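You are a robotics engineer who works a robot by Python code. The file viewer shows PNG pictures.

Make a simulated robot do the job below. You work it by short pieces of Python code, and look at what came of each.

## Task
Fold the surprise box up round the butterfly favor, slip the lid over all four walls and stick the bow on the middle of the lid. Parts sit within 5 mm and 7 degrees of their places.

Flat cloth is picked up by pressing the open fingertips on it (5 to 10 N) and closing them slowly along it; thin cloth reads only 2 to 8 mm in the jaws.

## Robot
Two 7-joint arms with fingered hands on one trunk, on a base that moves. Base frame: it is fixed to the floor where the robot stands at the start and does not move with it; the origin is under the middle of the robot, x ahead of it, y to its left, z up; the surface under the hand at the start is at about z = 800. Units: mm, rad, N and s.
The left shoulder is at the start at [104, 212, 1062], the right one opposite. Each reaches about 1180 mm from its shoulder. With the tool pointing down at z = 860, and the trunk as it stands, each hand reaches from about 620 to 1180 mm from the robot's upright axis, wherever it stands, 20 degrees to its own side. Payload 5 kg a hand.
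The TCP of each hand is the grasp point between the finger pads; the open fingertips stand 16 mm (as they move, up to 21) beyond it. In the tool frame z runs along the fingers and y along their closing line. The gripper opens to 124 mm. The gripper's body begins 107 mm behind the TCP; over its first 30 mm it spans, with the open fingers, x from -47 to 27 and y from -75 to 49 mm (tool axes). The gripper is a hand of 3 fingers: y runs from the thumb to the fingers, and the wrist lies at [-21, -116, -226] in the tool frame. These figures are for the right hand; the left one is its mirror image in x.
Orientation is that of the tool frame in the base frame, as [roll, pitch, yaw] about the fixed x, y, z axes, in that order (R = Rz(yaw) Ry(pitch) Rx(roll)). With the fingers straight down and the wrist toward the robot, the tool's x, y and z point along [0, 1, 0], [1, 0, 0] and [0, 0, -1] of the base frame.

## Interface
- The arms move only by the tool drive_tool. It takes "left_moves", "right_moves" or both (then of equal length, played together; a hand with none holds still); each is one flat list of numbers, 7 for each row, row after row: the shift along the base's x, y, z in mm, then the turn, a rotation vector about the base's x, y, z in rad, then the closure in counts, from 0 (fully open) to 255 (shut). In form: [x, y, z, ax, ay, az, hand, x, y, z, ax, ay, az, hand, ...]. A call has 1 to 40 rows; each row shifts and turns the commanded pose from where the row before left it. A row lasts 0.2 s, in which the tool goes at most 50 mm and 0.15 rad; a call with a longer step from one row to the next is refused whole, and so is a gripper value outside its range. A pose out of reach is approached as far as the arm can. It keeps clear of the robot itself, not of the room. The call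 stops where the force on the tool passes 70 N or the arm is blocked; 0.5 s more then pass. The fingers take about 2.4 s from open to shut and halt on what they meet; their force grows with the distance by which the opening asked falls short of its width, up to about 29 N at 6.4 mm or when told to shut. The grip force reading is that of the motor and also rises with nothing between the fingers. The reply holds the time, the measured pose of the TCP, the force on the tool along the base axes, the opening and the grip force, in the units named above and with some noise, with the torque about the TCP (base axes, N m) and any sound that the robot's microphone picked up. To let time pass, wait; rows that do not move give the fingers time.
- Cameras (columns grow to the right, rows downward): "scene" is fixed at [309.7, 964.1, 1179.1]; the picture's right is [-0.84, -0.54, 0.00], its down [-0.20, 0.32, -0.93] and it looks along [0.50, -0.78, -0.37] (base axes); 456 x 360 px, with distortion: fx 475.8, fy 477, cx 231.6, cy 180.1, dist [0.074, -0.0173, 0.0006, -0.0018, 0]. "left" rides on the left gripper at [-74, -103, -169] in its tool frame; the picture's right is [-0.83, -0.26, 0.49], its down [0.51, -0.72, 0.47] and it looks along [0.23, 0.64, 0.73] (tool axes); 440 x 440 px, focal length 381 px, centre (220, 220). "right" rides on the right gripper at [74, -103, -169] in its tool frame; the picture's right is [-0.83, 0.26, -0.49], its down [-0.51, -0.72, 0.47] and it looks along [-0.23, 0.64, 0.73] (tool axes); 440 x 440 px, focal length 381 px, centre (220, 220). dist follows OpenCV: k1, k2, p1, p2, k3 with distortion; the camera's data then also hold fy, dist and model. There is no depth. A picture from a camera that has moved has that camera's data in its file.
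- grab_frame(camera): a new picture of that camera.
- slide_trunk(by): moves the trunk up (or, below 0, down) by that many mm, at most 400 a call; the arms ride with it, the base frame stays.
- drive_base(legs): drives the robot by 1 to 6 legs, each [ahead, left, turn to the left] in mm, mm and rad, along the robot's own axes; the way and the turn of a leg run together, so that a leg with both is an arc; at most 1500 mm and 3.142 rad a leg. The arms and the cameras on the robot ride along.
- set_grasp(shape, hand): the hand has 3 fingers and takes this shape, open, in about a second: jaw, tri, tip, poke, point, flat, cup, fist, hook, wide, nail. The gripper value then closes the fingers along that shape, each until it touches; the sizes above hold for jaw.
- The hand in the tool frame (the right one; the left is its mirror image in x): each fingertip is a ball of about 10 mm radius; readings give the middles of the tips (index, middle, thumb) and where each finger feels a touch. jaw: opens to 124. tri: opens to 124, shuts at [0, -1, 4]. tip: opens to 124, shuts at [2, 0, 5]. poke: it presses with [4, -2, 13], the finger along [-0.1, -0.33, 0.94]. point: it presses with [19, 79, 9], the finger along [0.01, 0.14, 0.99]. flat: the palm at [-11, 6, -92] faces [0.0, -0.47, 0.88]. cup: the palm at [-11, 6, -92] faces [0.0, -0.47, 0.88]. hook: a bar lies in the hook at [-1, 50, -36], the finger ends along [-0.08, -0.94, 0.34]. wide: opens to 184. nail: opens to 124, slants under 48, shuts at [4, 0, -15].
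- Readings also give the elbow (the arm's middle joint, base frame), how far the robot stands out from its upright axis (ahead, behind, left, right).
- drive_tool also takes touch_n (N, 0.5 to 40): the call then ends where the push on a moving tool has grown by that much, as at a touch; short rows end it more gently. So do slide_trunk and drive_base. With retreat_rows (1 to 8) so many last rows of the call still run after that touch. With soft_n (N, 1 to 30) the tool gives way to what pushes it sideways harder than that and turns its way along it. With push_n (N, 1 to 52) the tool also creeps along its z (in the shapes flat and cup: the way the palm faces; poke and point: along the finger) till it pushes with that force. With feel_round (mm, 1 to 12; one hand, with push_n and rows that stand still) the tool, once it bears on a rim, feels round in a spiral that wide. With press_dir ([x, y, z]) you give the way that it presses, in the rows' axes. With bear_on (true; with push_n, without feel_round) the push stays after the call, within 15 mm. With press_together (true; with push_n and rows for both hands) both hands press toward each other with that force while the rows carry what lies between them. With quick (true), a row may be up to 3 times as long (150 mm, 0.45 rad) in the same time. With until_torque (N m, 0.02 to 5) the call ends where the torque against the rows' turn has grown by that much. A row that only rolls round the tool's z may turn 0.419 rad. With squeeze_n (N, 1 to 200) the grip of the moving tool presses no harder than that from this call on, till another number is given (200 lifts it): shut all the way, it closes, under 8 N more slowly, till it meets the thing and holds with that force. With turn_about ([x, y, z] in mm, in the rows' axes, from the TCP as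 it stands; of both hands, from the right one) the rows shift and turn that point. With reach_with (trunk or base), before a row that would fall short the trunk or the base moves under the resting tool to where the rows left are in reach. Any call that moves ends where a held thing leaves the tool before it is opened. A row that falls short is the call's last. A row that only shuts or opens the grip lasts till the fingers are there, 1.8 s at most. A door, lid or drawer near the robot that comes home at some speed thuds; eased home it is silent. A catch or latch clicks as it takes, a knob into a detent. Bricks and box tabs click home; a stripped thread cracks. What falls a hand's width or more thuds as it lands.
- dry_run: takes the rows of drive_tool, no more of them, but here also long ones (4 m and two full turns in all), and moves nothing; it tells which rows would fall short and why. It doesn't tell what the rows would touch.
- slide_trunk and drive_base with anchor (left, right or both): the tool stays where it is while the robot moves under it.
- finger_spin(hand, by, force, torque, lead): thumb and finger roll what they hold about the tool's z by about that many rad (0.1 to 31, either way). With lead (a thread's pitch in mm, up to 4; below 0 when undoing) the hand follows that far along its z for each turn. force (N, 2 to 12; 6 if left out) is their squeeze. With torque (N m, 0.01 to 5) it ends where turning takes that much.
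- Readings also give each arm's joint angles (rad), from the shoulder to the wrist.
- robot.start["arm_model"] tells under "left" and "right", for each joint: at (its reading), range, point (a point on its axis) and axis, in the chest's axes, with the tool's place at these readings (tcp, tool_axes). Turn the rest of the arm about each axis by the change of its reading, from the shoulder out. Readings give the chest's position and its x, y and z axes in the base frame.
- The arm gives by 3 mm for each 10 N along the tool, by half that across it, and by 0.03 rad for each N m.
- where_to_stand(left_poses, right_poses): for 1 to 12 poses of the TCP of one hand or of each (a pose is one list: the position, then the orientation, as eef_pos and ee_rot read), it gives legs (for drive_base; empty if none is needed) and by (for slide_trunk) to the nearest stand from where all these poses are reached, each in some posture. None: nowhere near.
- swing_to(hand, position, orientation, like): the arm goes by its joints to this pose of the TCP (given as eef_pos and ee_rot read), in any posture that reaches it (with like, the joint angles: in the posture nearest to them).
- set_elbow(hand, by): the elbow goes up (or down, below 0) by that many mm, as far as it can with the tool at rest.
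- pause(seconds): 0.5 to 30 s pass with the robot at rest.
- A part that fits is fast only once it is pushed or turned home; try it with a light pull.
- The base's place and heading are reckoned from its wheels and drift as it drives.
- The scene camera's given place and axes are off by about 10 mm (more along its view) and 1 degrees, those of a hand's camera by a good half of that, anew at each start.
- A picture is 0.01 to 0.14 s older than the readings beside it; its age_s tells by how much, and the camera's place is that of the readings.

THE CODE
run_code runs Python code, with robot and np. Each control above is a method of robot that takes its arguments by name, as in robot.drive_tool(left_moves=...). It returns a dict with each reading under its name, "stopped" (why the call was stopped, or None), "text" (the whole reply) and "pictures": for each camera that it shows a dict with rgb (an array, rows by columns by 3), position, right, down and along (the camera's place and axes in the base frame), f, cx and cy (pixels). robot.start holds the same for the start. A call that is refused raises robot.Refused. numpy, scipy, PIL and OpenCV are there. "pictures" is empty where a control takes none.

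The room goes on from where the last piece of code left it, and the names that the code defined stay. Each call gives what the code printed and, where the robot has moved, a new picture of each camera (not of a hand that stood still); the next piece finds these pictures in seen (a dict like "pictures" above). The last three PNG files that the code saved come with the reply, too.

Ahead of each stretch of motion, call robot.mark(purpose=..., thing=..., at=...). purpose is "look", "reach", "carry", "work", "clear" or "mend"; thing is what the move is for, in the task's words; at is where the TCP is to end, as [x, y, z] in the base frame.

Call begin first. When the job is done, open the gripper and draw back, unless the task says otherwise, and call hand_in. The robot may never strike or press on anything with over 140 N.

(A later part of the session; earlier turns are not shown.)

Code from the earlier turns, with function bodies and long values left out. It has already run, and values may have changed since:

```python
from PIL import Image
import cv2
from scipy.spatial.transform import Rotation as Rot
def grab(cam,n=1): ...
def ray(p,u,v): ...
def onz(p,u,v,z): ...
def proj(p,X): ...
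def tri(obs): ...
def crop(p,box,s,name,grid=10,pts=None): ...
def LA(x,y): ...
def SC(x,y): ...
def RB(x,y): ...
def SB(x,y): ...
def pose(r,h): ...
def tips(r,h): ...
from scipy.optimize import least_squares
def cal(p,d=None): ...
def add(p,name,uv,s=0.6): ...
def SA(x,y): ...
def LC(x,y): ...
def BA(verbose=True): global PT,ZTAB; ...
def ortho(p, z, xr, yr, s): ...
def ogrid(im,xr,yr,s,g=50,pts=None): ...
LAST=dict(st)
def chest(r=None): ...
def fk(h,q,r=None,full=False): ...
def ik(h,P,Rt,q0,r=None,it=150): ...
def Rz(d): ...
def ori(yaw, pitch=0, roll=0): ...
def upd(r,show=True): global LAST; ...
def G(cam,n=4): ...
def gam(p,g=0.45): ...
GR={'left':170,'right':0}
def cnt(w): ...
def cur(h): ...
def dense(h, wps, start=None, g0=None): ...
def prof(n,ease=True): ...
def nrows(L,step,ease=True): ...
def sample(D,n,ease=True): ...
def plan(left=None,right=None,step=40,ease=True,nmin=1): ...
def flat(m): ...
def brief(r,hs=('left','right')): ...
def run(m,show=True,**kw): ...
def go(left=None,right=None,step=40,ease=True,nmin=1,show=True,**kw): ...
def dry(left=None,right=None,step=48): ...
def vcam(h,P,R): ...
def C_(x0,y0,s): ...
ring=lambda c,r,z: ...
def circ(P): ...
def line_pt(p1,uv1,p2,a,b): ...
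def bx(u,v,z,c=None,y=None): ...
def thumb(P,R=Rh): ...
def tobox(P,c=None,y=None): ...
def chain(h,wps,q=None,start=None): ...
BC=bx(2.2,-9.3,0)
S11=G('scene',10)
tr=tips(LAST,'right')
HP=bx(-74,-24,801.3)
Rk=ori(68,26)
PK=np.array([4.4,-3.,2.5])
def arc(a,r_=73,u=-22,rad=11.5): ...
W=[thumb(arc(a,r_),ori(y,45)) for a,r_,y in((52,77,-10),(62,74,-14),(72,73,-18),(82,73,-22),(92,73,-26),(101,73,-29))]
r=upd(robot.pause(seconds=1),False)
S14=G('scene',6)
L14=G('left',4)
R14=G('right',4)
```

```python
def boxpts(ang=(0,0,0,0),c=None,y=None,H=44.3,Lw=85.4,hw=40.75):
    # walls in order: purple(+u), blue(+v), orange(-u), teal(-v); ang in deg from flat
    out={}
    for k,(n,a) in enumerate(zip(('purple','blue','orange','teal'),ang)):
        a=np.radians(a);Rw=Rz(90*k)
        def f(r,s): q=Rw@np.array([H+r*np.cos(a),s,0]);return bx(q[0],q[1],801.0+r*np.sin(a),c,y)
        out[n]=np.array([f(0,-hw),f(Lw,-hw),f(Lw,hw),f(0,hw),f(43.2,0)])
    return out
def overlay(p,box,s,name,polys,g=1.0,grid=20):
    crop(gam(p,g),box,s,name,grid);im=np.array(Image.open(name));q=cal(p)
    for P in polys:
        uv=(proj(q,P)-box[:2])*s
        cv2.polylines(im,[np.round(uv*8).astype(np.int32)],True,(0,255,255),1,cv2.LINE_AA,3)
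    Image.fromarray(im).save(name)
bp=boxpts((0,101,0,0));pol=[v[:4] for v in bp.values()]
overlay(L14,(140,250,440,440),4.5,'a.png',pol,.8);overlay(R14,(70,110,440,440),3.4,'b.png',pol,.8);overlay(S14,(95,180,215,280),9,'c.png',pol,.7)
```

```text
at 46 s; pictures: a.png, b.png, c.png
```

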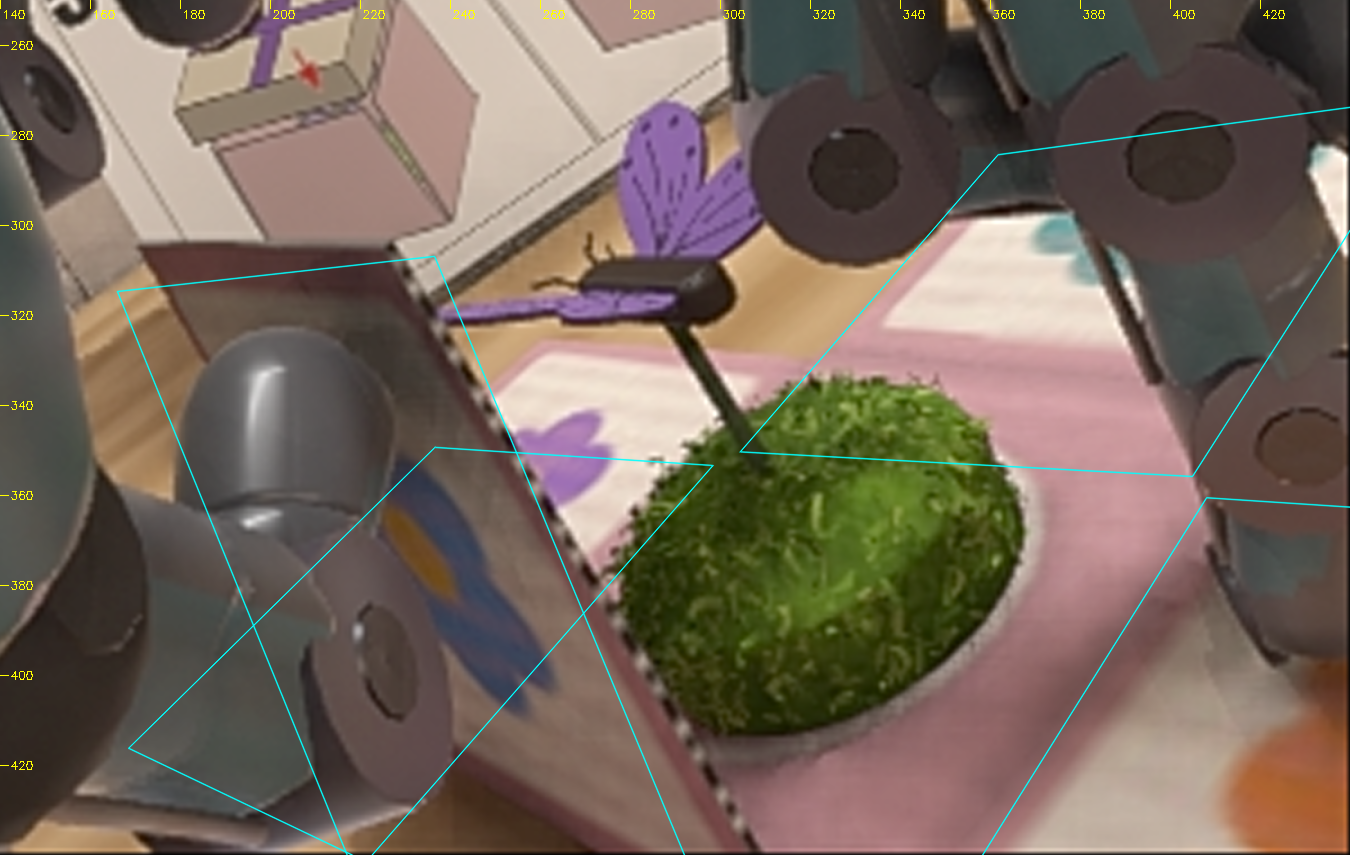

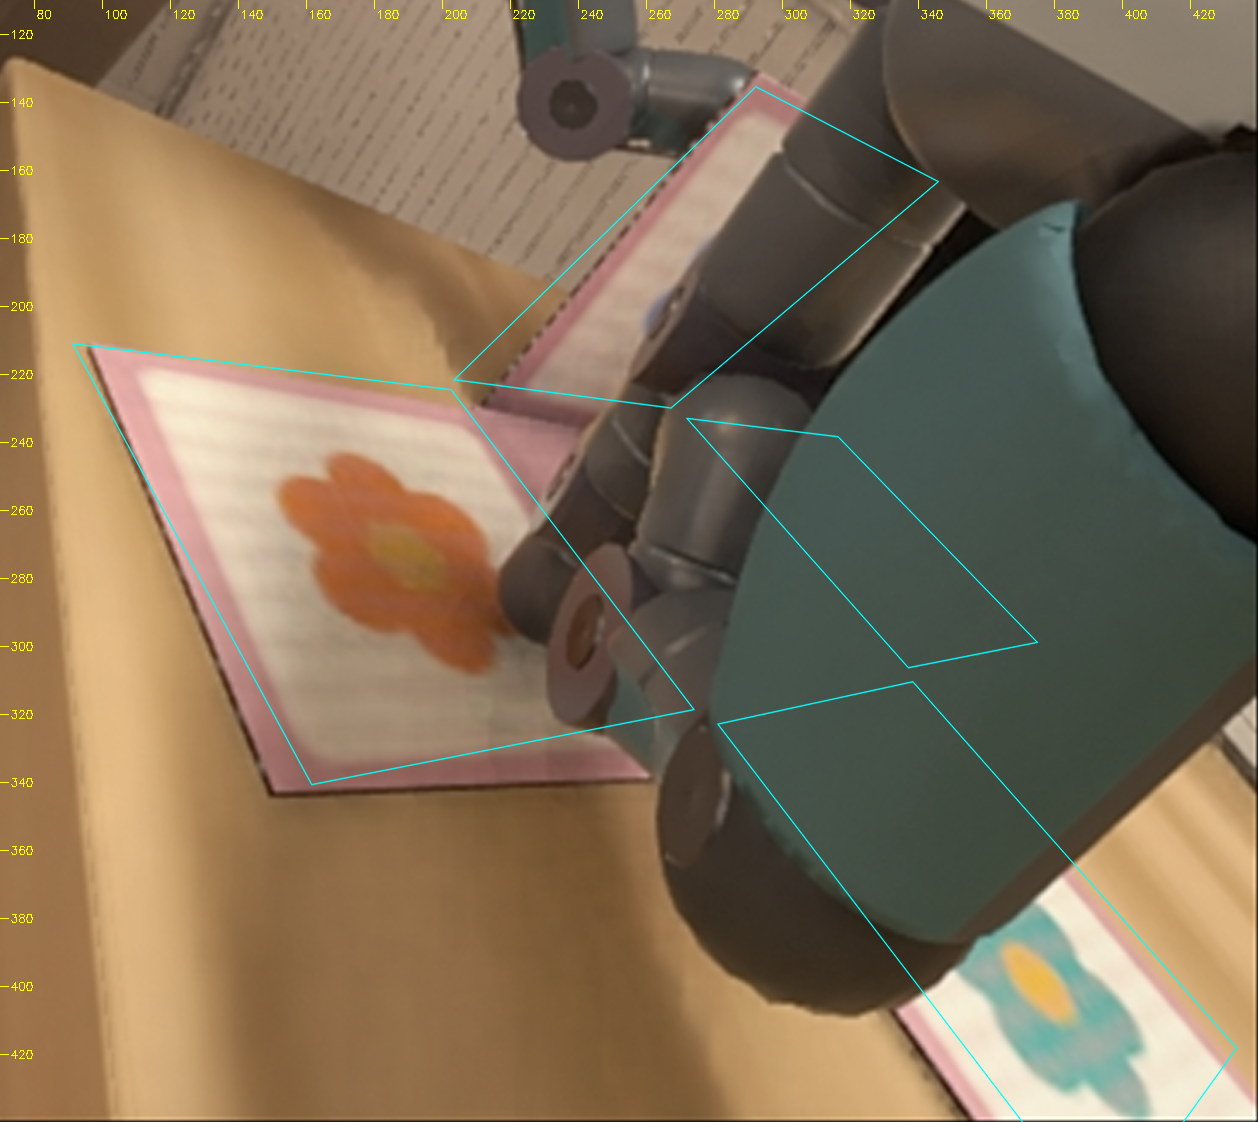

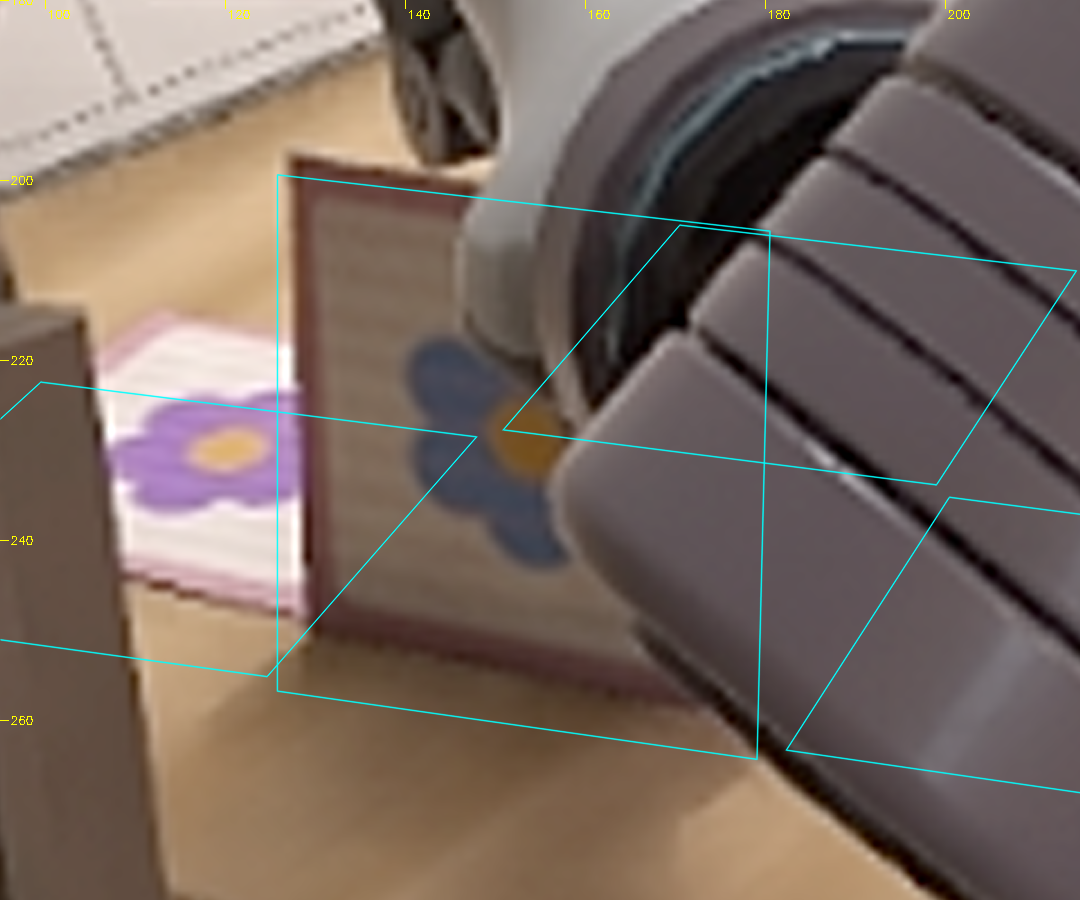

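```python
WN=('purple','blue','orange','teal');HH=44.3;LW=85.4;HW=40.75
def wp(x,n,r,s,t=0.):
    # x: cx,cy,yaw,4 wall angles, tilt about u, tilt about v, dz ; t: offset toward the inner face
    k=WN.index(n);a=np.radians(x[3+k])
    q=Rz(90*k)@np.array([HH+r*np.cos(a)-t*np.sin(a),s,r*np.sin(a)+t*np.cos(a)])
    if len(x)>7: q=Rot.from_rotvec(np.radians([x[7],x[8],0])).apply(q)+[0,0,x[9]]
    return Rz(x[2])@q+[x[0],x[1],800.7]
def fitbox(obs,x0,free,show=True,lines=()):
    x0=np.array(list(x0)+[0]*(10-len(x0)),float);cp={id(o[0]):cal(o[0]) for o in list(obs)+list(lines)}
    def full(z): x=x0.copy();x[free]=z;return x
    def res(z):
        x=full(z);r=[]
        for p,uv,n,rr,s,*t in obs: r+=list(proj(cp[id(p)],wp(x,n,rr,s,*t))[0]-uv)
        for p,uv,n,a,b in lines:
            e=proj(cp[id(p)],[wp(x,n,*a),wp(x,n,*b)]);d=e[1]-e[0];d/=np.linalg.norm(d);w=np.array(uv)-e[0];r.append(d[0]*w[1]-d[1]*w[0])
        return np.array(r)
    s=least_squares(res,x0[free],loss='soft_l1',f_scale=1.5);x=full(s.x)
    if show: print('fit',x,'res',s.fun.round(1))
    return x
def polys(x): return [np.array([wp(x,n,0,-HW),wp(x,n,LW,-HW),wp(x,n,LW,HW),wp(x,n,0,HW)]) for n in WN]
A=C_(140,250,4.5);B=C_(70,110,3.4);Cc=C_(95,180,9)
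obs=[(L14,A(140,243),'blue',LW,-HW),(L14,A(392,245),'blue',LW,HW),(L14,A(543,340),'purple',LW,-HW,.7),
(R14,B(757,71),'blue',LW,HW),(R14,B(88,347),'orange',LW,-HW,.7),(R14,B(272,794),'orange',LW,HW,.7),(R14,B(406,558),'orange',43,0,.7),(R14,B(1038,983),'teal',43,0,.7),
(S14,Cc(289,154),'blue',LW,-HW),(S14,Cc(226,449),'purple',43,0,.7),(S14,Cc(165,312),'purple',LW,-HW,.7)]
XB=fitbox(obs,[751,485,12,0,95,0,0],[0,1,2,4])
overlay(L14,(140,250,440,440),4.5,'a.png',polys(XB),.8);overlay(R14,(70,110,440,440),3.4,'b.png',polys(XB),.8)
print(tobox(tips(LAST,'left')[2],XB,XB[2]))
```

```text
fit [753.45 475.53  11.84   0.    91.79   0.     0.     0.     0.     0.  ] res [ 0.8  2.8  1.   4.   1.2  3.1 -0.1  1.4  1.1  0.1  0.2 -0.2  0.1  0.3
 -3.3  1.  -0.5 -0.6  0.5  0.1 -0.7 -0. ]
[-27.76  56.02 872.76]
at 46 s; pictures: a.png, b.png
```

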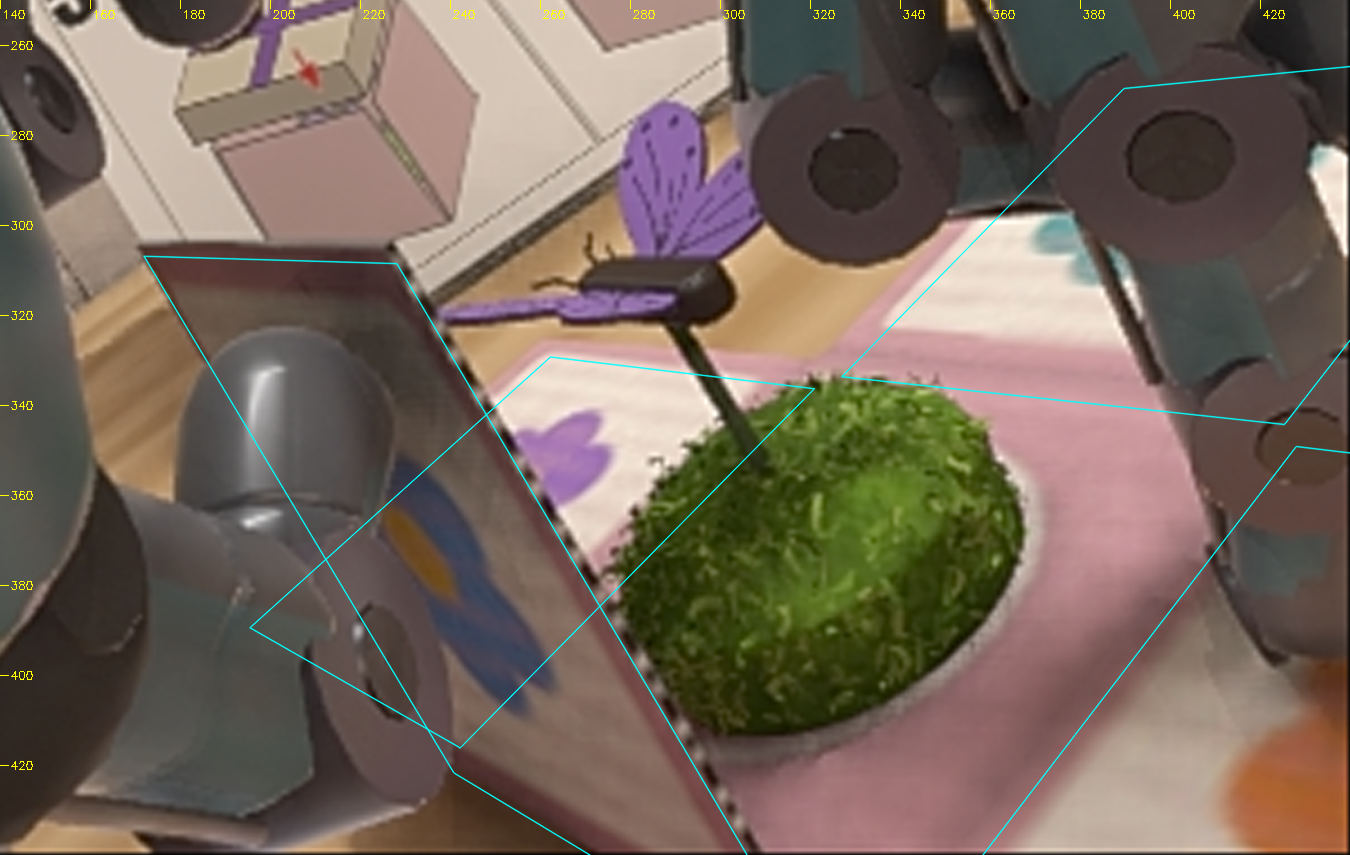

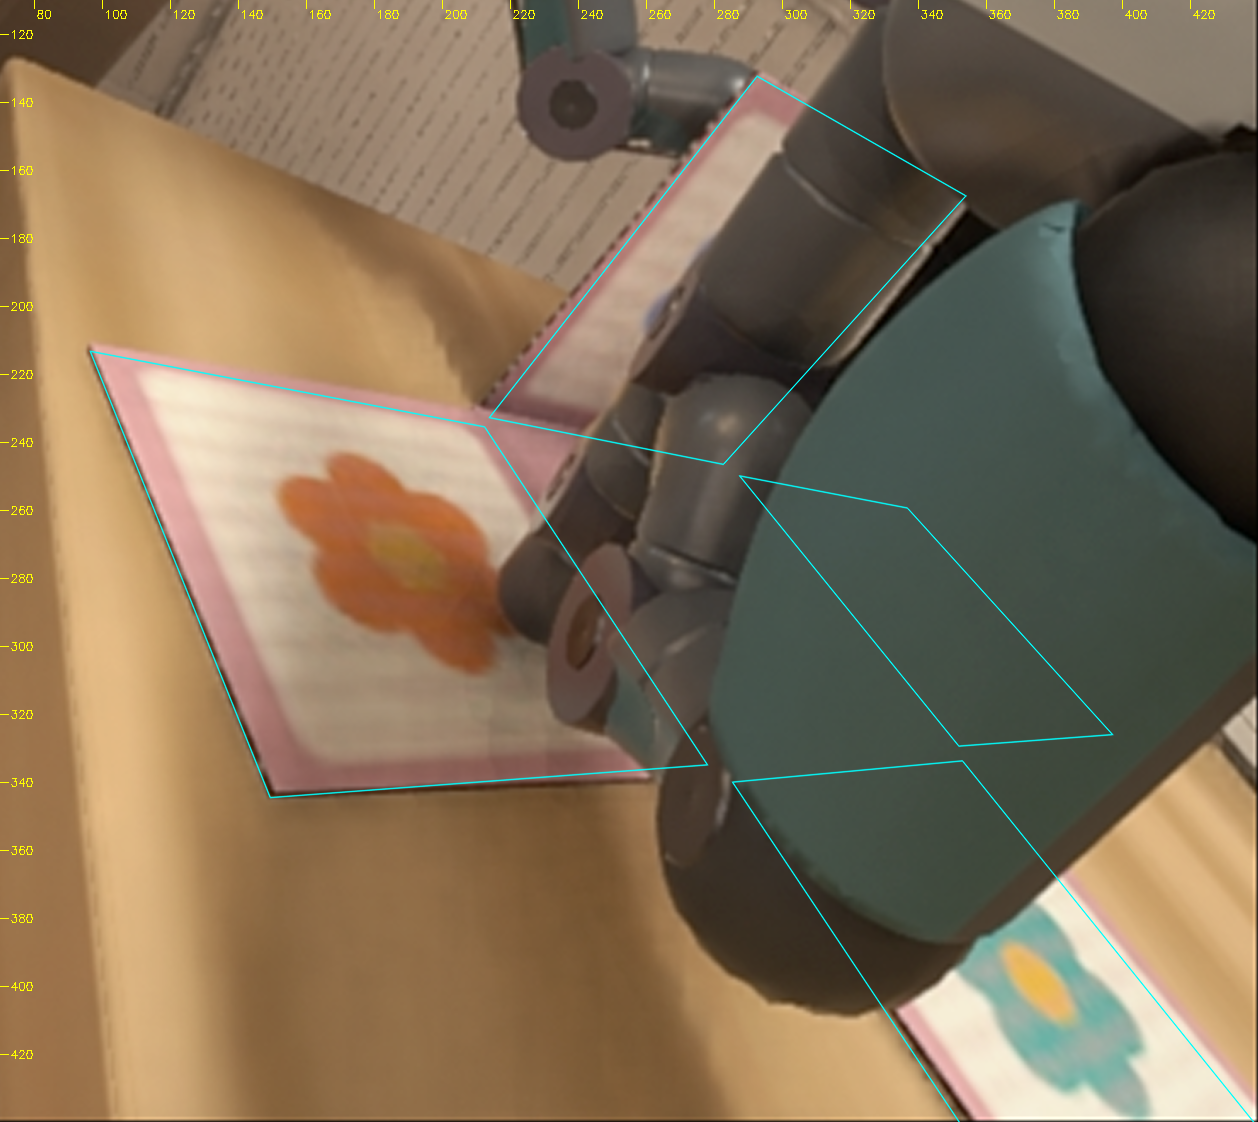

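```python
BC=np.r_[XB[:2],0];BY=XB[2]
ST=np.array([697,365,0.]);SY=20.
PK=np.array([5.,-2.,2.5]);Rl=ori(33,80)
def poke(P,R=None):
    R=Rl if R is None else R
    return (np.array(P,float)-R@PK,R)
pr,Rr=cur('right');t0=tips(LAST,'left')[2]
WL=[thumb(t0+Rz(BY)@[0,22,6],ori(-36,42)),(bx(-12,66,918),ori(-58,20)),(bx(0,58,915),ori(BY-90,0))]
WR=[(pr+[-6,-8,25],Rr),poke([610,370,860],ori(50,45)),poke([552,318,825],ori(36,72)),poke(bx(-150,0,778,ST,SY))]
dry(left=WL,right=WR)
chain('right',WR[1:]+[poke(bx(-116,0,778,ST,SY)),poke(bx(-36,0,873,ST,SY))]);chain('left',WL+[(bx(0,44,878,ST,SY),ori(SY-90,0))])
```

```text
every row is in reach
left fingertips at the last pose, as now bent (base frame): [[746.0, 501.0, 930.0], [754.0, 538.0, 973.0], [733.0, 561.0, 932.0]]
right fingertips at the last pose, as now bent (base frame): [[557.0, 314.0, 778.0], [517.0, 267.0, 784.0], [511.0, 288.0, 782.0]]
   [614. 367. 863.] [ 1.78  0.18 -1.46  2.04 -0.07 -0.97  1.22] 0.0 0.0 [ 536. -264.  864.  475.  168.  941.]
   [554. 313. 828.] [ 1.38  0.23 -1.55  2.09 -1.07 -1.08  1.48] 0.0 0.0 [ 420. -284.  711.  364.  149.  787.]
   [557. 308. 780.] [ 1.32  0.23 -1.61  1.94 -1.39 -1.12  1.7 ] 0.0 0.0 [ 396. -283.  691.  366.  159.  706.]
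   [589. 320. 780.] [ 1.35  0.2  -1.58  1.88 -1.37 -1.09  1.74] 0.0 0.0 [ 408. -273.  699.  397.  170.  706.]
   [664. 347. 875.] [ 1.48  0.14 -1.46  1.85 -1.16 -1.01  1.66] 0.0 0.0 [ 459. -242.  745.  473.  198.  801.]
   [739. 528. 888.] [ 0.98  0.61  0.56  1.7   1.52 -1.38 -0.77] 0.0 0.0 [255. 502. 714. 560. 685. 978.]
   [728. 538. 918.] [ 1.27  0.85  0.22  1.45  1.62 -1.75 -0.87] 0.0 0.0 [ 311.  577.  833.  648.  707. 1090.]
   [742. 532. 915.] [ 1.59  0.93 -0.25  1.3   1.61 -1.95 -1.11] 0.0 0.0 [ 360.  590.  919.  739.  650. 1141.]
   [682. 406. 878.] [ 1.29  0.96 -0.15  1.76  1.63 -1.74 -0.72] 0.0 0.0 [ 299.  600.  861.  662.  522. 1104.]
at 46 s; pictures: scene
```

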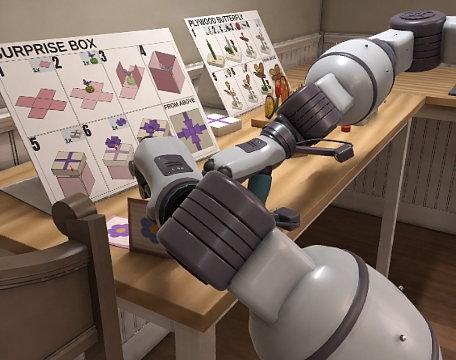

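```python
def seg(a,b,n=12): return np.array(a)+np.outer(np.linspace(0,1,n),np.array(b)-np.array(a))
CH=np.r_[np.c_[seg([668,686,955],[630,690,800]),np.full(12,18)],[[688,686,965,27]],np.c_[seg([668,700,940],[690,1000,945],20),np.full(20,22)]]
def body(h,q):
    p,R,pts,_=fk(h,q,full=True);sx=1 if h=='right' else -1
    return np.r_[np.c_[seg(pts[3],pts[5]),np.r_[np.full(8,78),70,62,62,70]],np.c_[seg(pts[5],p+R@[-5*sx,-40,-130],5),[65,55,50,48,45]],[np.r_[p+R@[80*sx,-112,-180],32]],np.c_[seg(p+R@[0,-30,-120],p+R@[0,30,-85],3),[40,35,32]]]
def mind(a,b): return (np.linalg.norm(a[:,None,:3]-b[None,:,:3],axis=2)-a[:,None,3]-b[None,:,3]).min()
def simul(m):
    out={}
    for k,rows in m.items():
        h=k[:-6];p,R=cur(h);q=LAST[h+'_joint angles'];qs=[]
        for row in np.array(rows):
            p=p+row[:3];R=Rot.from_rotvec(row[3:6]).as_matrix()@R;q,e1,e2=ik(h,p,R,q,it=30);qs.append(q)
        out[h]=qs
    n=len(qs)
    for h in('left','right'): out.setdefault(h,[LAST[h+'_joint angles']]*n)
    Bl=[body('left',q) for q in out['left']];Br=[body('right',q) for q in out['right']]
    print('rows',n,'chair',[round(mind(b,CH)) for b in Bl]);print('arms',[round(mind(a,b)) for a,b in zip(Bl,Br)])
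    def tab(b):
        dx=np.maximum(0,607+0.0266*(588-b[:,1])-b[:,0]);dz=np.maximum(0,np.maximum(b[:,2]-800,700-b[:,2]));dy=np.maximum(0,b[:,1]-590)
        return round((np.sqrt(dx**2+dz**2+dy**2)-b[:,3]).min())
    print('table L',min(tab(b) for b in Bl),'R',[tab(b) for b in Br])
simul(plan(WL,WR,step=40))
WL=[thumb(t0+Rz(BY)@[0,20,8],ori(-28,38)),(bx(-10,60,918),ori(-32,15)),(bx(-3,58,920),ori(-55,2)),(bx(0,58,915),ori(BY-90,0))]
simul(plan(WL,WR,step=40))
```

```text
rows 13 chair [30, 14, 4, 1, 3, 9, 17, 26, 35, 32, 33, 34, 34]
arms [55, 72, 101, 135, 168, 198, 227, 226, 227, 229, 227, 240, 244]
table L 99 R [75, 92, 95, 78, 49, 35, 41, 64, 90, 115, 105, 97, 95]
rows 14 chair [34, 29, 32, 41, 53, 58, 59, 63, 60, 52, 45, 37, 35, 34]
arms [56, 70, 94, 123, 155, 183, 206, 214, 219, 223, 225, 226, 240, 241]
table L 102 R [74, 92, 95, 87, 57, 39, 36, 49, 72, 96, 115, 104, 97, 95]
at 46 s; pictures: none, as the robot has not moved
```

```python
robot.mark(purpose='reach',thing='surprise box wall',at=[float(x) for x in bx(0,50,878)])
r=go(left=WL,right=WR,step=34)
S15=G('scene',8);L15=G('left',4);R15=G('right',4)
x=XB.copy();x[4]=82
overlay(L15,(100,150,440,440),3.6,'a.png',polys(x),.8);overlay(S15,(95,180,260,300),8,'c.png',polys(x),.7)
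```

```text
t 49.5 stopped None
left [742.5, 531.4, 916.3] [3.138, 0.003, 0.209] F [-0.5, -0.6, 0.5] M [0.03, -0.01, 0.03] w 40.3 0.2 
   q [1.649, 1.023, -0.44, 1.3, 1.738, -1.848, -1.121] elb [344.9, 613.1, 945.9] tips [[-2.8, 30.6, -13.8], [13.3, -4.3, -56.8], [-3.3, -31.5, -15.9]]
right [556.1, 308.1, 778.2] [1.747, 0.002, 2.145] F [-0.7, 0.1, 0.6] M [0.02, -0.01, -0.04] w 0.2 0.0 
   q [1.36, 0.222, -1.651, 1.946, -1.36, -1.168, 1.7] elb [411.2, -283.7, 703.7] tips [[4.0, 2.0, 4.0], [-12.3, -3.8, -56.5], [9.3, -4.3, -50.5]]
at 50 s; pictures: scene, right, left, a.png, c.png
```

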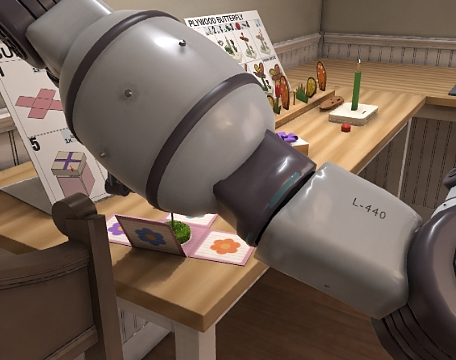

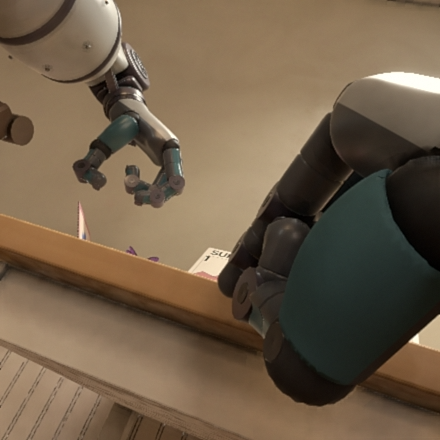

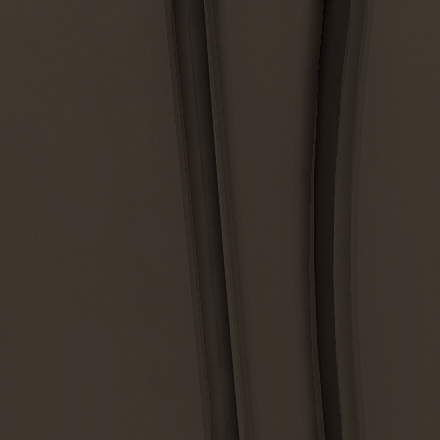

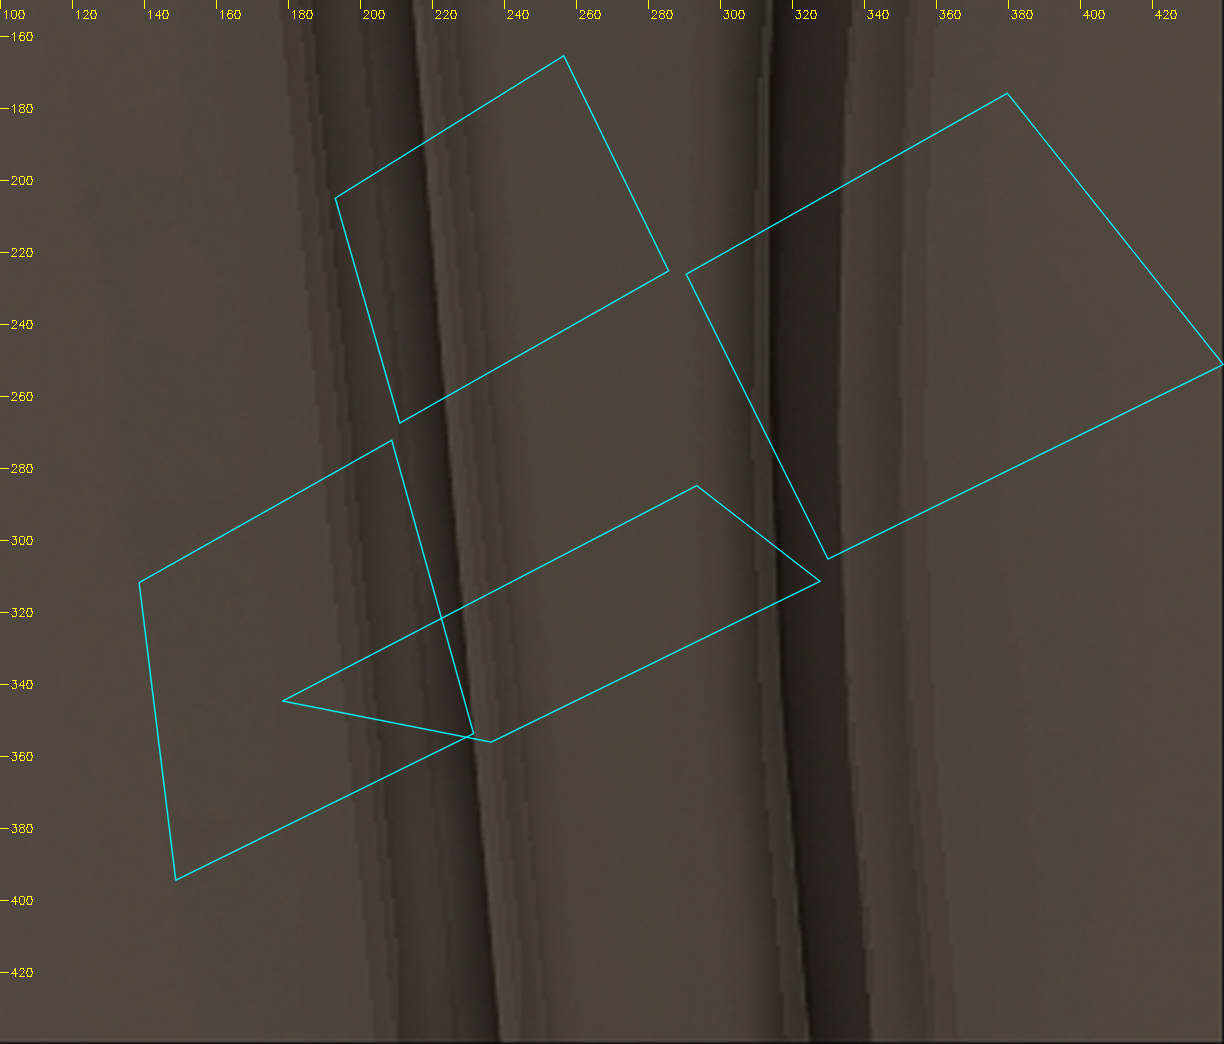

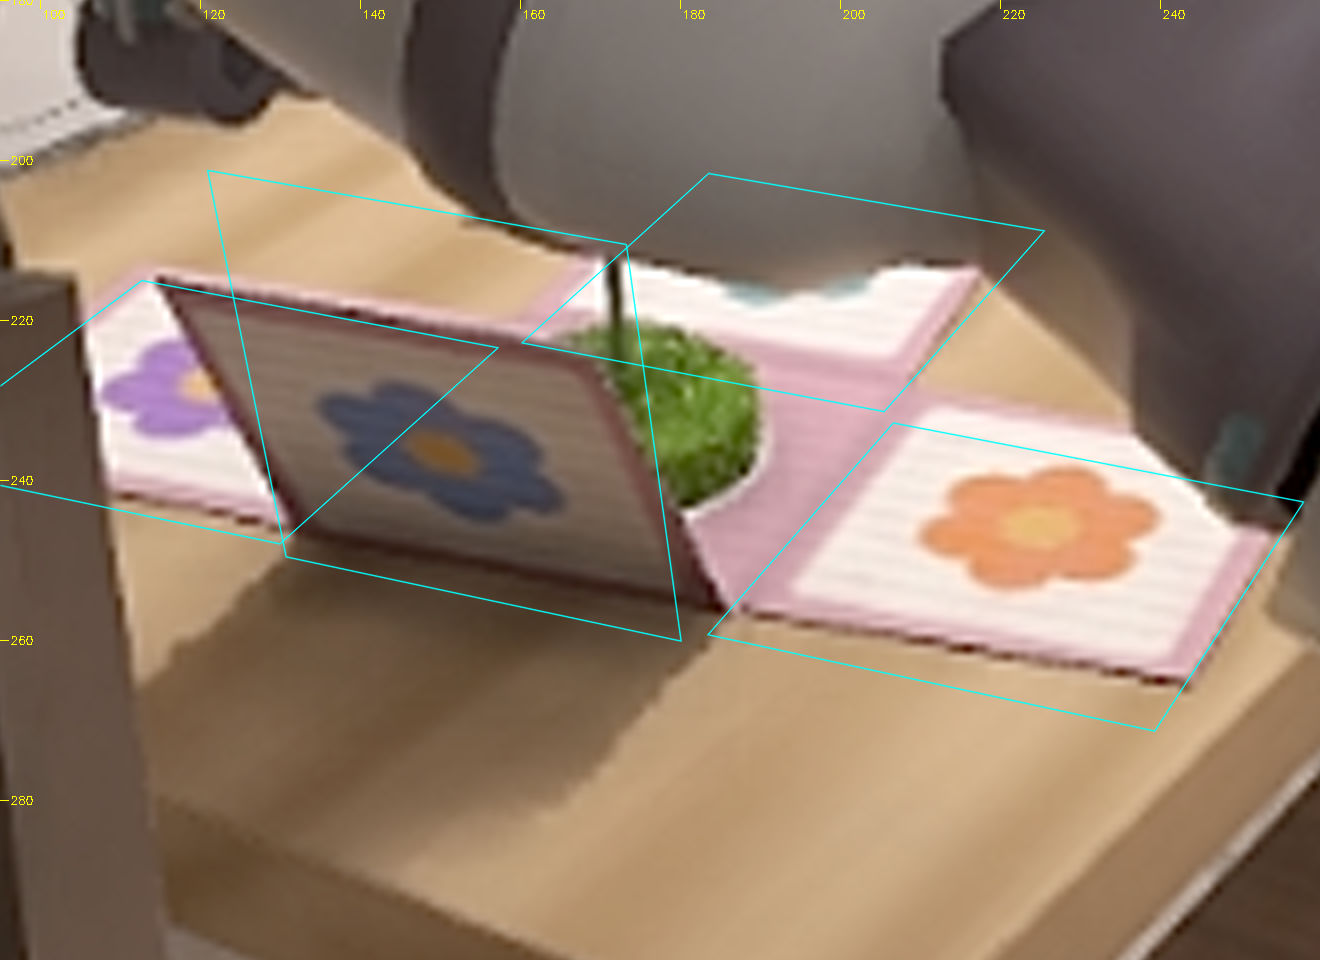

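```python
Cc=C_(95,180,8)
crop(R15,(50,150,200,270),8,'b.png',10)
obs=[(S15,Cc(155,277),'blue',LW,-HW),(S15,Cc(590,360),'blue',LW,HW),(S15,Cc(726,607),'blue',0,HW),(S15,Cc(445,453),'blue',43,0,-.7),(S15,Cc(1039,525),'orange',43,0,.7),(S15,Cc(1190,681),'orange',LW,-HW,.7),(S15,Cc(141,264),'purple',LW,-HW,.7),(S15,Cc(932,392),'orange',0,HW,.7)]
XB=fitbox(obs[:-1],[751,470,14,0,60,0,0],[0,1,2,4])
overlay(S15,(95,180,260,300),8,'c.png',polys(XB),.7);overlay(R15,(50,150,200,270),8,'b.png',polys(XB),.7)
```

```text
fit [756.2  465.54  14.33   0.    59.84   0.     0.     0.     0.     0.  ] res [-0.   0.8  0.3 -0.7 -1.1  0.  -0.2  0.   0.2 -0.1  0.2 -0.2  0.5  0.2]
at 50 s; pictures: c.png, b.png
```

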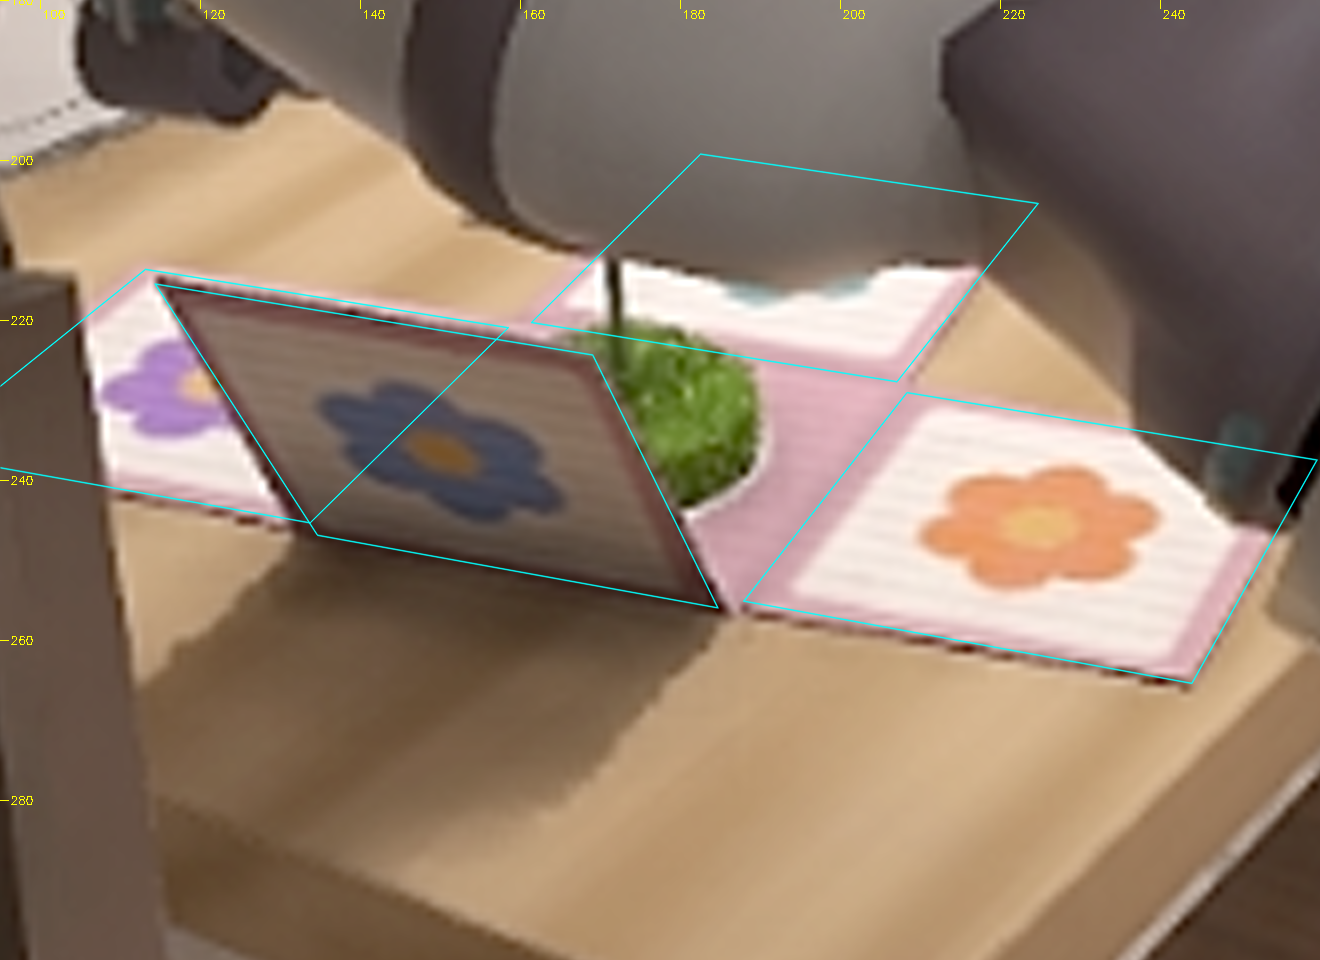

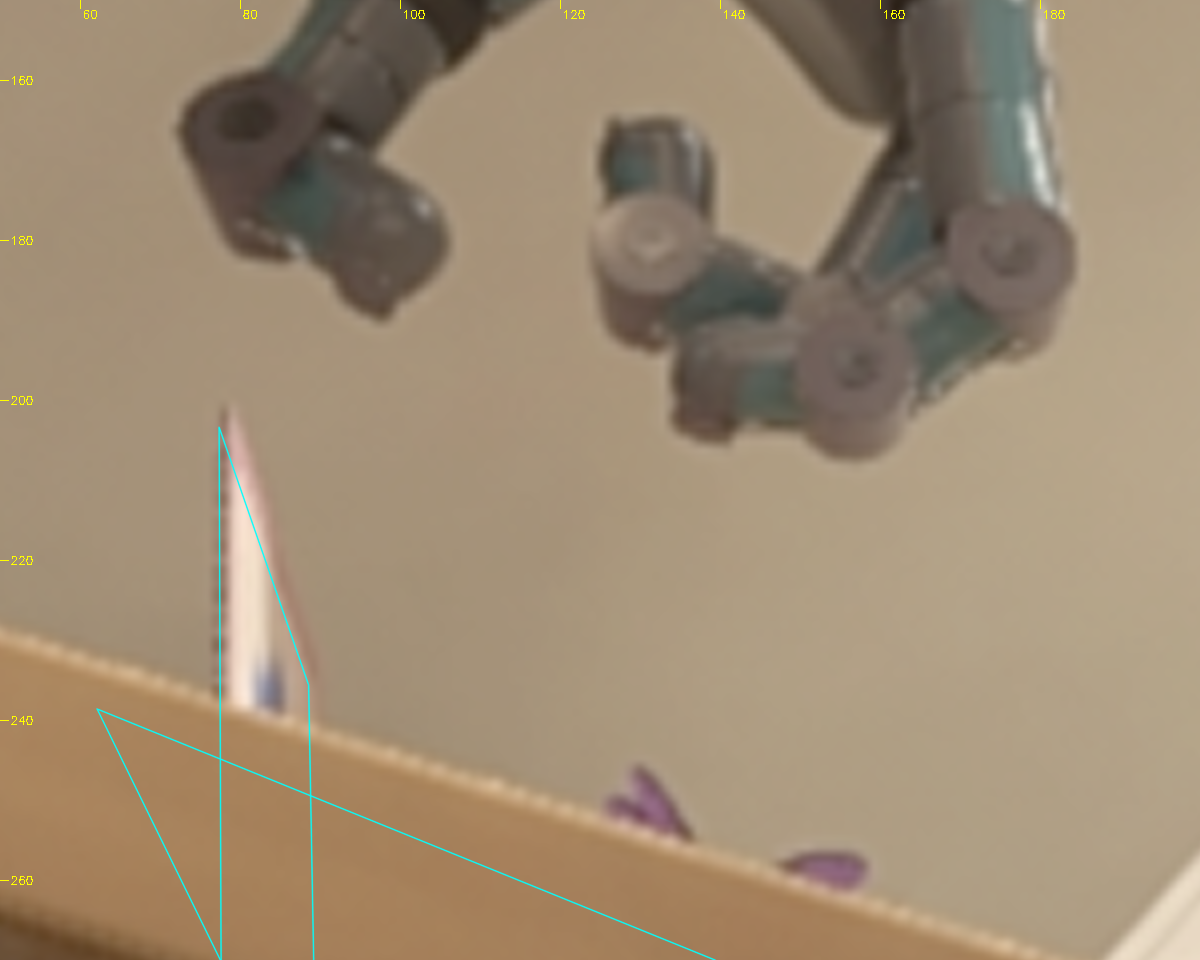

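```python
BC=np.r_[XB[:2],0];BY=XB[2]
for C2,yend in(([680,365,0],225),([680,365,0],238),([680,430,0],235)):
    C1=np.array([695,400,0.]);C2=np.array(C2,float)
    W=[(bx(0,80,875),ori(BY-90)),(bx(0,44,875,C1,28),ori(28-90))]+[(bx(0,44,875,C1+(C2-C1)*f,28+(yend-28)*f),ori(28+(yend-28)*f-90)) for f in np.linspace(0.125,1,8)]
    print(C2,yend);chain('left',W[1::2]);dry(left=W)
```

```text
[680. 365.   0.] 225
   [674. 439. 875.] [ 1.29  1.21 -0.32  1.79  1.76 -1.46 -0.68] 0.0 0.0 [ 239.  656.  940.  639.  551. 1101.]
   [648. 401. 875.] [ 1.14  1.4  -0.32  2.16  1.27 -1.22  0.45] 0.0 0.0 [ 178.  682.  999.  540.  447. 1101.]
   [652. 356. 875.] [ 1.42  1.05 -0.53  2.27  0.76 -1.98  1.32] 0.0 0.0 [ 303.  618.  904.  546.  305. 1101.]
   [680. 330. 875.] [ 2.56  0.94 -1.91  2.03  1.35 -1.96  2.5 ] 0.0 0.0 [ 401.  578. 1157.  651.  216. 1101.]
   [711. 334. 875.] [ 2.65  0.76 -2.09  1.6   1.84 -1.98  2.97] 21.7 0.11 [ 446.  521. 1200.  792.  259. 1114.]
every row is in reach
left fingertips at the last pose, as now bent (base frame): [[692.0, 357.0, 888.0], [704.0, 322.0, 932.0], [735.0, 314.0, 891.0]]
[680. 365.   0.] 238
   [674. 439. 875.] [ 1.29  1.21 -0.32  1.79  1.76 -1.46 -0.68] 0.0 0.0 [ 239.  656.  940.  639.  551. 1101.]
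   [648. 399. 875.] [ 1.15  1.39 -0.32  2.18  1.23 -1.25  0.53] 0.0 0.0 [ 181.  681.  995.  537.  439. 1101.]
   [655. 352. 875.] [ 1.65  1.12 -0.82  2.26  0.84 -1.96  1.54] 0.0 0.0 [ 312.  632.  961.  556.  289. 1101.]
   [688. 330. 875.] [ 2.61  0.88 -1.99  1.95  1.46 -1.96  2.64] 0.0 0.0 [ 415.  561. 1177.  678.  213. 1101.]
   [717. 342. 875.] [ 2.65  0.77 -2.09  1.47  1.92 -2.    2.93] 48.5 0.25 [ 443.  525. 1199.  825.  309. 1136.]
left hand would fall short: row 28, 29 (row 28: joint 3, 7 at its end (1 is at the shoulder); short by 1.0 mm and 0.052 rad; another posture of the arm reaches the last pose; with reach_with the robot looks for a place from which the rows are in reach)
left fingertips at the last pose, as now bent (base frame): [[693.0, 360.0, 888.0], [713.0, 329.0, 932.0], [745.0, 328.0, 891.0]]
[680. 430.   0.] 235
   [674. 439. 875.] [ 1.29  1.21 -0.32  1.79  1.76 -1.46 -0.68] 0.0 0.0 [ 239.  656.  940.  639.  551. 1101.]
   [648. 415. 875.] [ 1.11  1.43 -0.3   2.16  1.27 -1.19  0.48] 0.0 0.0 [ 168.  685. 1013.  538.  457. 1101.]
   [655. 386. 875.] [ 1.4   1.08 -0.5   2.24  0.75 -1.99  1.35] 0.0 0.0 [ 291.  626.  910.  554.  325. 1101.]
   [686. 379. 875.] [ 2.59  0.98 -1.95  1.97  1.36 -1.97  2.51] 0.0 0.0 [ 382.  592. 1158.  672.  262. 1101.]
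   [716. 405. 875.] [ 2.68  0.83 -2.17  1.51  1.87 -1.98  2.98] 21.5 0.11 [ 423.  544. 1200.  809.  344. 1115.]
every row is in reach
left fingertips at the last pose, as now bent (base frame): [[693.0, 425.0, 888.0], [712.0, 392.0, 932.0], [743.0, 389.0, 891.0]]
at 50 s; pictures: scene
```

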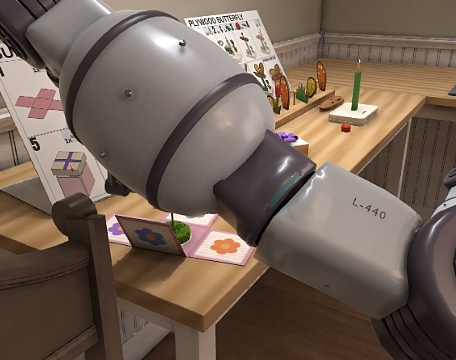

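```python
Rp=ori(BY-90)
W=[(bx(-5,77,895),Rp),(bx(-5,78,870.5),Rp),(bx(-5,30,877),Rp)]
simul(plan(left=W,step=15))
C1=np.array([695,395,0.]);Y1=28;C2=np.array([682,295,0.]);Y2=223
def lift_pts(n,C,Y,s,angs,r_=72,rad=10.5):
    x=[C[0],C[1],Y,0,0,0,0];out=[]
    for a in angs:
        x[3+WN.index(n)]=a;out.append(wp(x,n,r_,s,-rad))
    return out
edge=lambda P:607+0.0266*(588-P[1])-P[0]
for n,C,Y,s,hd in(('orange',C1,Y1,0,33),('teal',C2,Y2,22,15),('teal',C2,Y2,22,5),('purple',C2,Y2,-18,40)):
    P=lift_pts(n,C,Y,s,(0,50,100));print(n,[p.round() for p in P],edge(P[0]))
    chain('right',[poke(p,ori(hd,78)) for p in P])
W=[(bx(0,44,875,C1,Y1),ori(Y1-90))]+[(bx(0,44,875,C1+(C2-C1)*f,Y1+(Y2-Y1)*f),ori(Y1+(Y2-Y1)*f-90)) for f in np.linspace(0.125,1,8)]
dry(left=W)
```

```text
rows 9 chair [45, 43, 37, 28, 25, 28, 32, 35, 36]
arms [286, 292, 294, 293, 290, 283, 276, 273, 271]
table L 124 R [95, 95, 95, 95, 95, 95, 95, 95, 95]
orange [array([592., 340., 790.]), array([608., 349., 849.]), array([658., 375., 873.])] 21.272952886696316
   [593. 335. 793.] [ 1.4   0.17 -1.6   1.89 -1.27 -1.12  1.69] 0.0 0.0 [ 429. -258.  715.  400.  184.  726.]
   [609. 343. 852.] [ 1.46  0.15 -1.54  1.94 -1.15 -1.11  1.6 ] 0.0 0.0 [ 450. -246.  735.  415.  192.  785.]
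   [659. 370. 876.] [ 1.52  0.1  -1.49  1.84 -1.09 -1.05  1.62] 0.0 0.0 [ 472. -221.  757.  465.  219.  810.]
teal [array([587., 365., 790.]), array([599., 352., 849.]), array([637., 311., 873.])] 26.336594966943835
   [586. 360. 793.] [ 1.28 -0.02 -1.56  1.75 -1.35 -1.37  1.47] 0.0 0.0 [ 385. -164.  679.  355.  276.  726.]
   [598. 347. 852.] [ 1.32 -0.01 -1.5   1.86 -1.27 -1.35  1.37] 0.0 0.0 [ 403. -169.  692.  367.  263.  785.]
   [637. 305. 876.] [ 1.37  0.07 -1.44  1.92 -1.2  -1.3   1.37] 0.0 0.0 [ 423. -209.  706.  406.  222.  810.]
teal [array([587., 365., 790.]), array([599., 352., 849.]), array([637., 311., 873.])] 26.336594966943835
   [585. 360. 793.] [ 1.23 -0.11 -1.54  1.67 -1.41 -1.49  1.39] 0.0 0.0 [ 362. -122.  671.  343.  317.  726.]
   [597. 347. 852.] [ 1.27 -0.1  -1.48  1.77 -1.35 -1.47  1.29] 0.0 0.0 [ 381. -126.  683.  355.  304.  785.]
   [636. 306. 876.] [ 1.31 -0.02 -1.42  1.85 -1.29 -1.42  1.27] 0.0 0.0 [ 402. -164.  692.  394.  263.  810.]
purple [array([585., 229., 790.]), array([598., 241., 849.]), array([639., 279., 873.])] 31.88585031382138
   [586. 224. 793.] [ 1.46  0.46 -1.65  2.08 -1.32 -1.03  1.87] 0.0 0.0 [ 424. -392.  757.  413.   50.  726.]
   [599. 236. 852.] [ 1.52  0.44 -1.59  2.14 -1.17 -1.01  1.77] 0.0 0.0 [ 448. -380.  776.  426.   62.  785.]
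   [641. 274. 876.] [ 1.58  0.35 -1.54  2.04 -1.09 -0.98  1.76] 0.0 0.0 [ 475. -342.  790.  467.  101.  810.]
every row is in reach
left fingertips at the last pose, as now bent (base frame): [[694.0, 287.0, 888.0], [705.0, 251.0, 931.0], [735.0, 242.0, 891.0]]
at 50 s; pictures: scene
```

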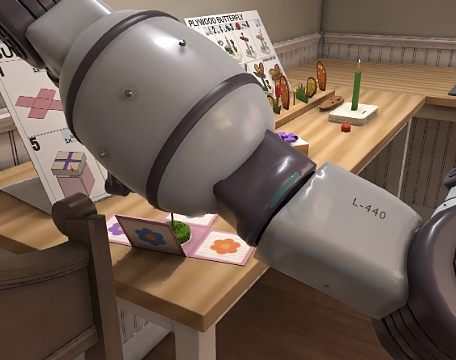

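```python
r=upd(robot.set_grasp(shape='jaw',hand='left'),False);GR['left']=0
m=plan(left=[(bx(-5,74,902),Rp,cnt(50)),(bx(-5,78,890),Rp,cnt(34)),(bx(-5,78,871),Rp,cnt(34))],step=8)
print(len(m['left_moves']))
r=run(m)
print(tobox(tips(LAST,'left')))
S16=G('scene',6);R16=G('right',4)
overlay(S16,(85,160,260,300),7,'c.png',polys(XB),.7);overlay(R16,(30,130,200,270),7,'b.png',polys(XB),.7)
```

```text
9
t 52.8 stopped None
left [731.5, 539.4, 870.5] [-3.141, -0.001, 0.241] F [0.1, -0.6, 0.1] M [0.01, -0.01, 0.04] w 31.8 0.0 
   q [1.532, 1.066, -0.424, 1.344, 1.751, -1.754, -1.141] elb [313.0, 624.0, 936.1] tips [[-8.5, 22.2, 4.3], [15.9, 24.8, 3.5], [-0.4, -23.4, 2.6]]
[[-14.35  55.56 866.18]
 [ 10.02  52.74 867.  ]
 [ -5.84 101.08 867.91]]
at 53 s; pictures: scene, left, c.png, b.png
```

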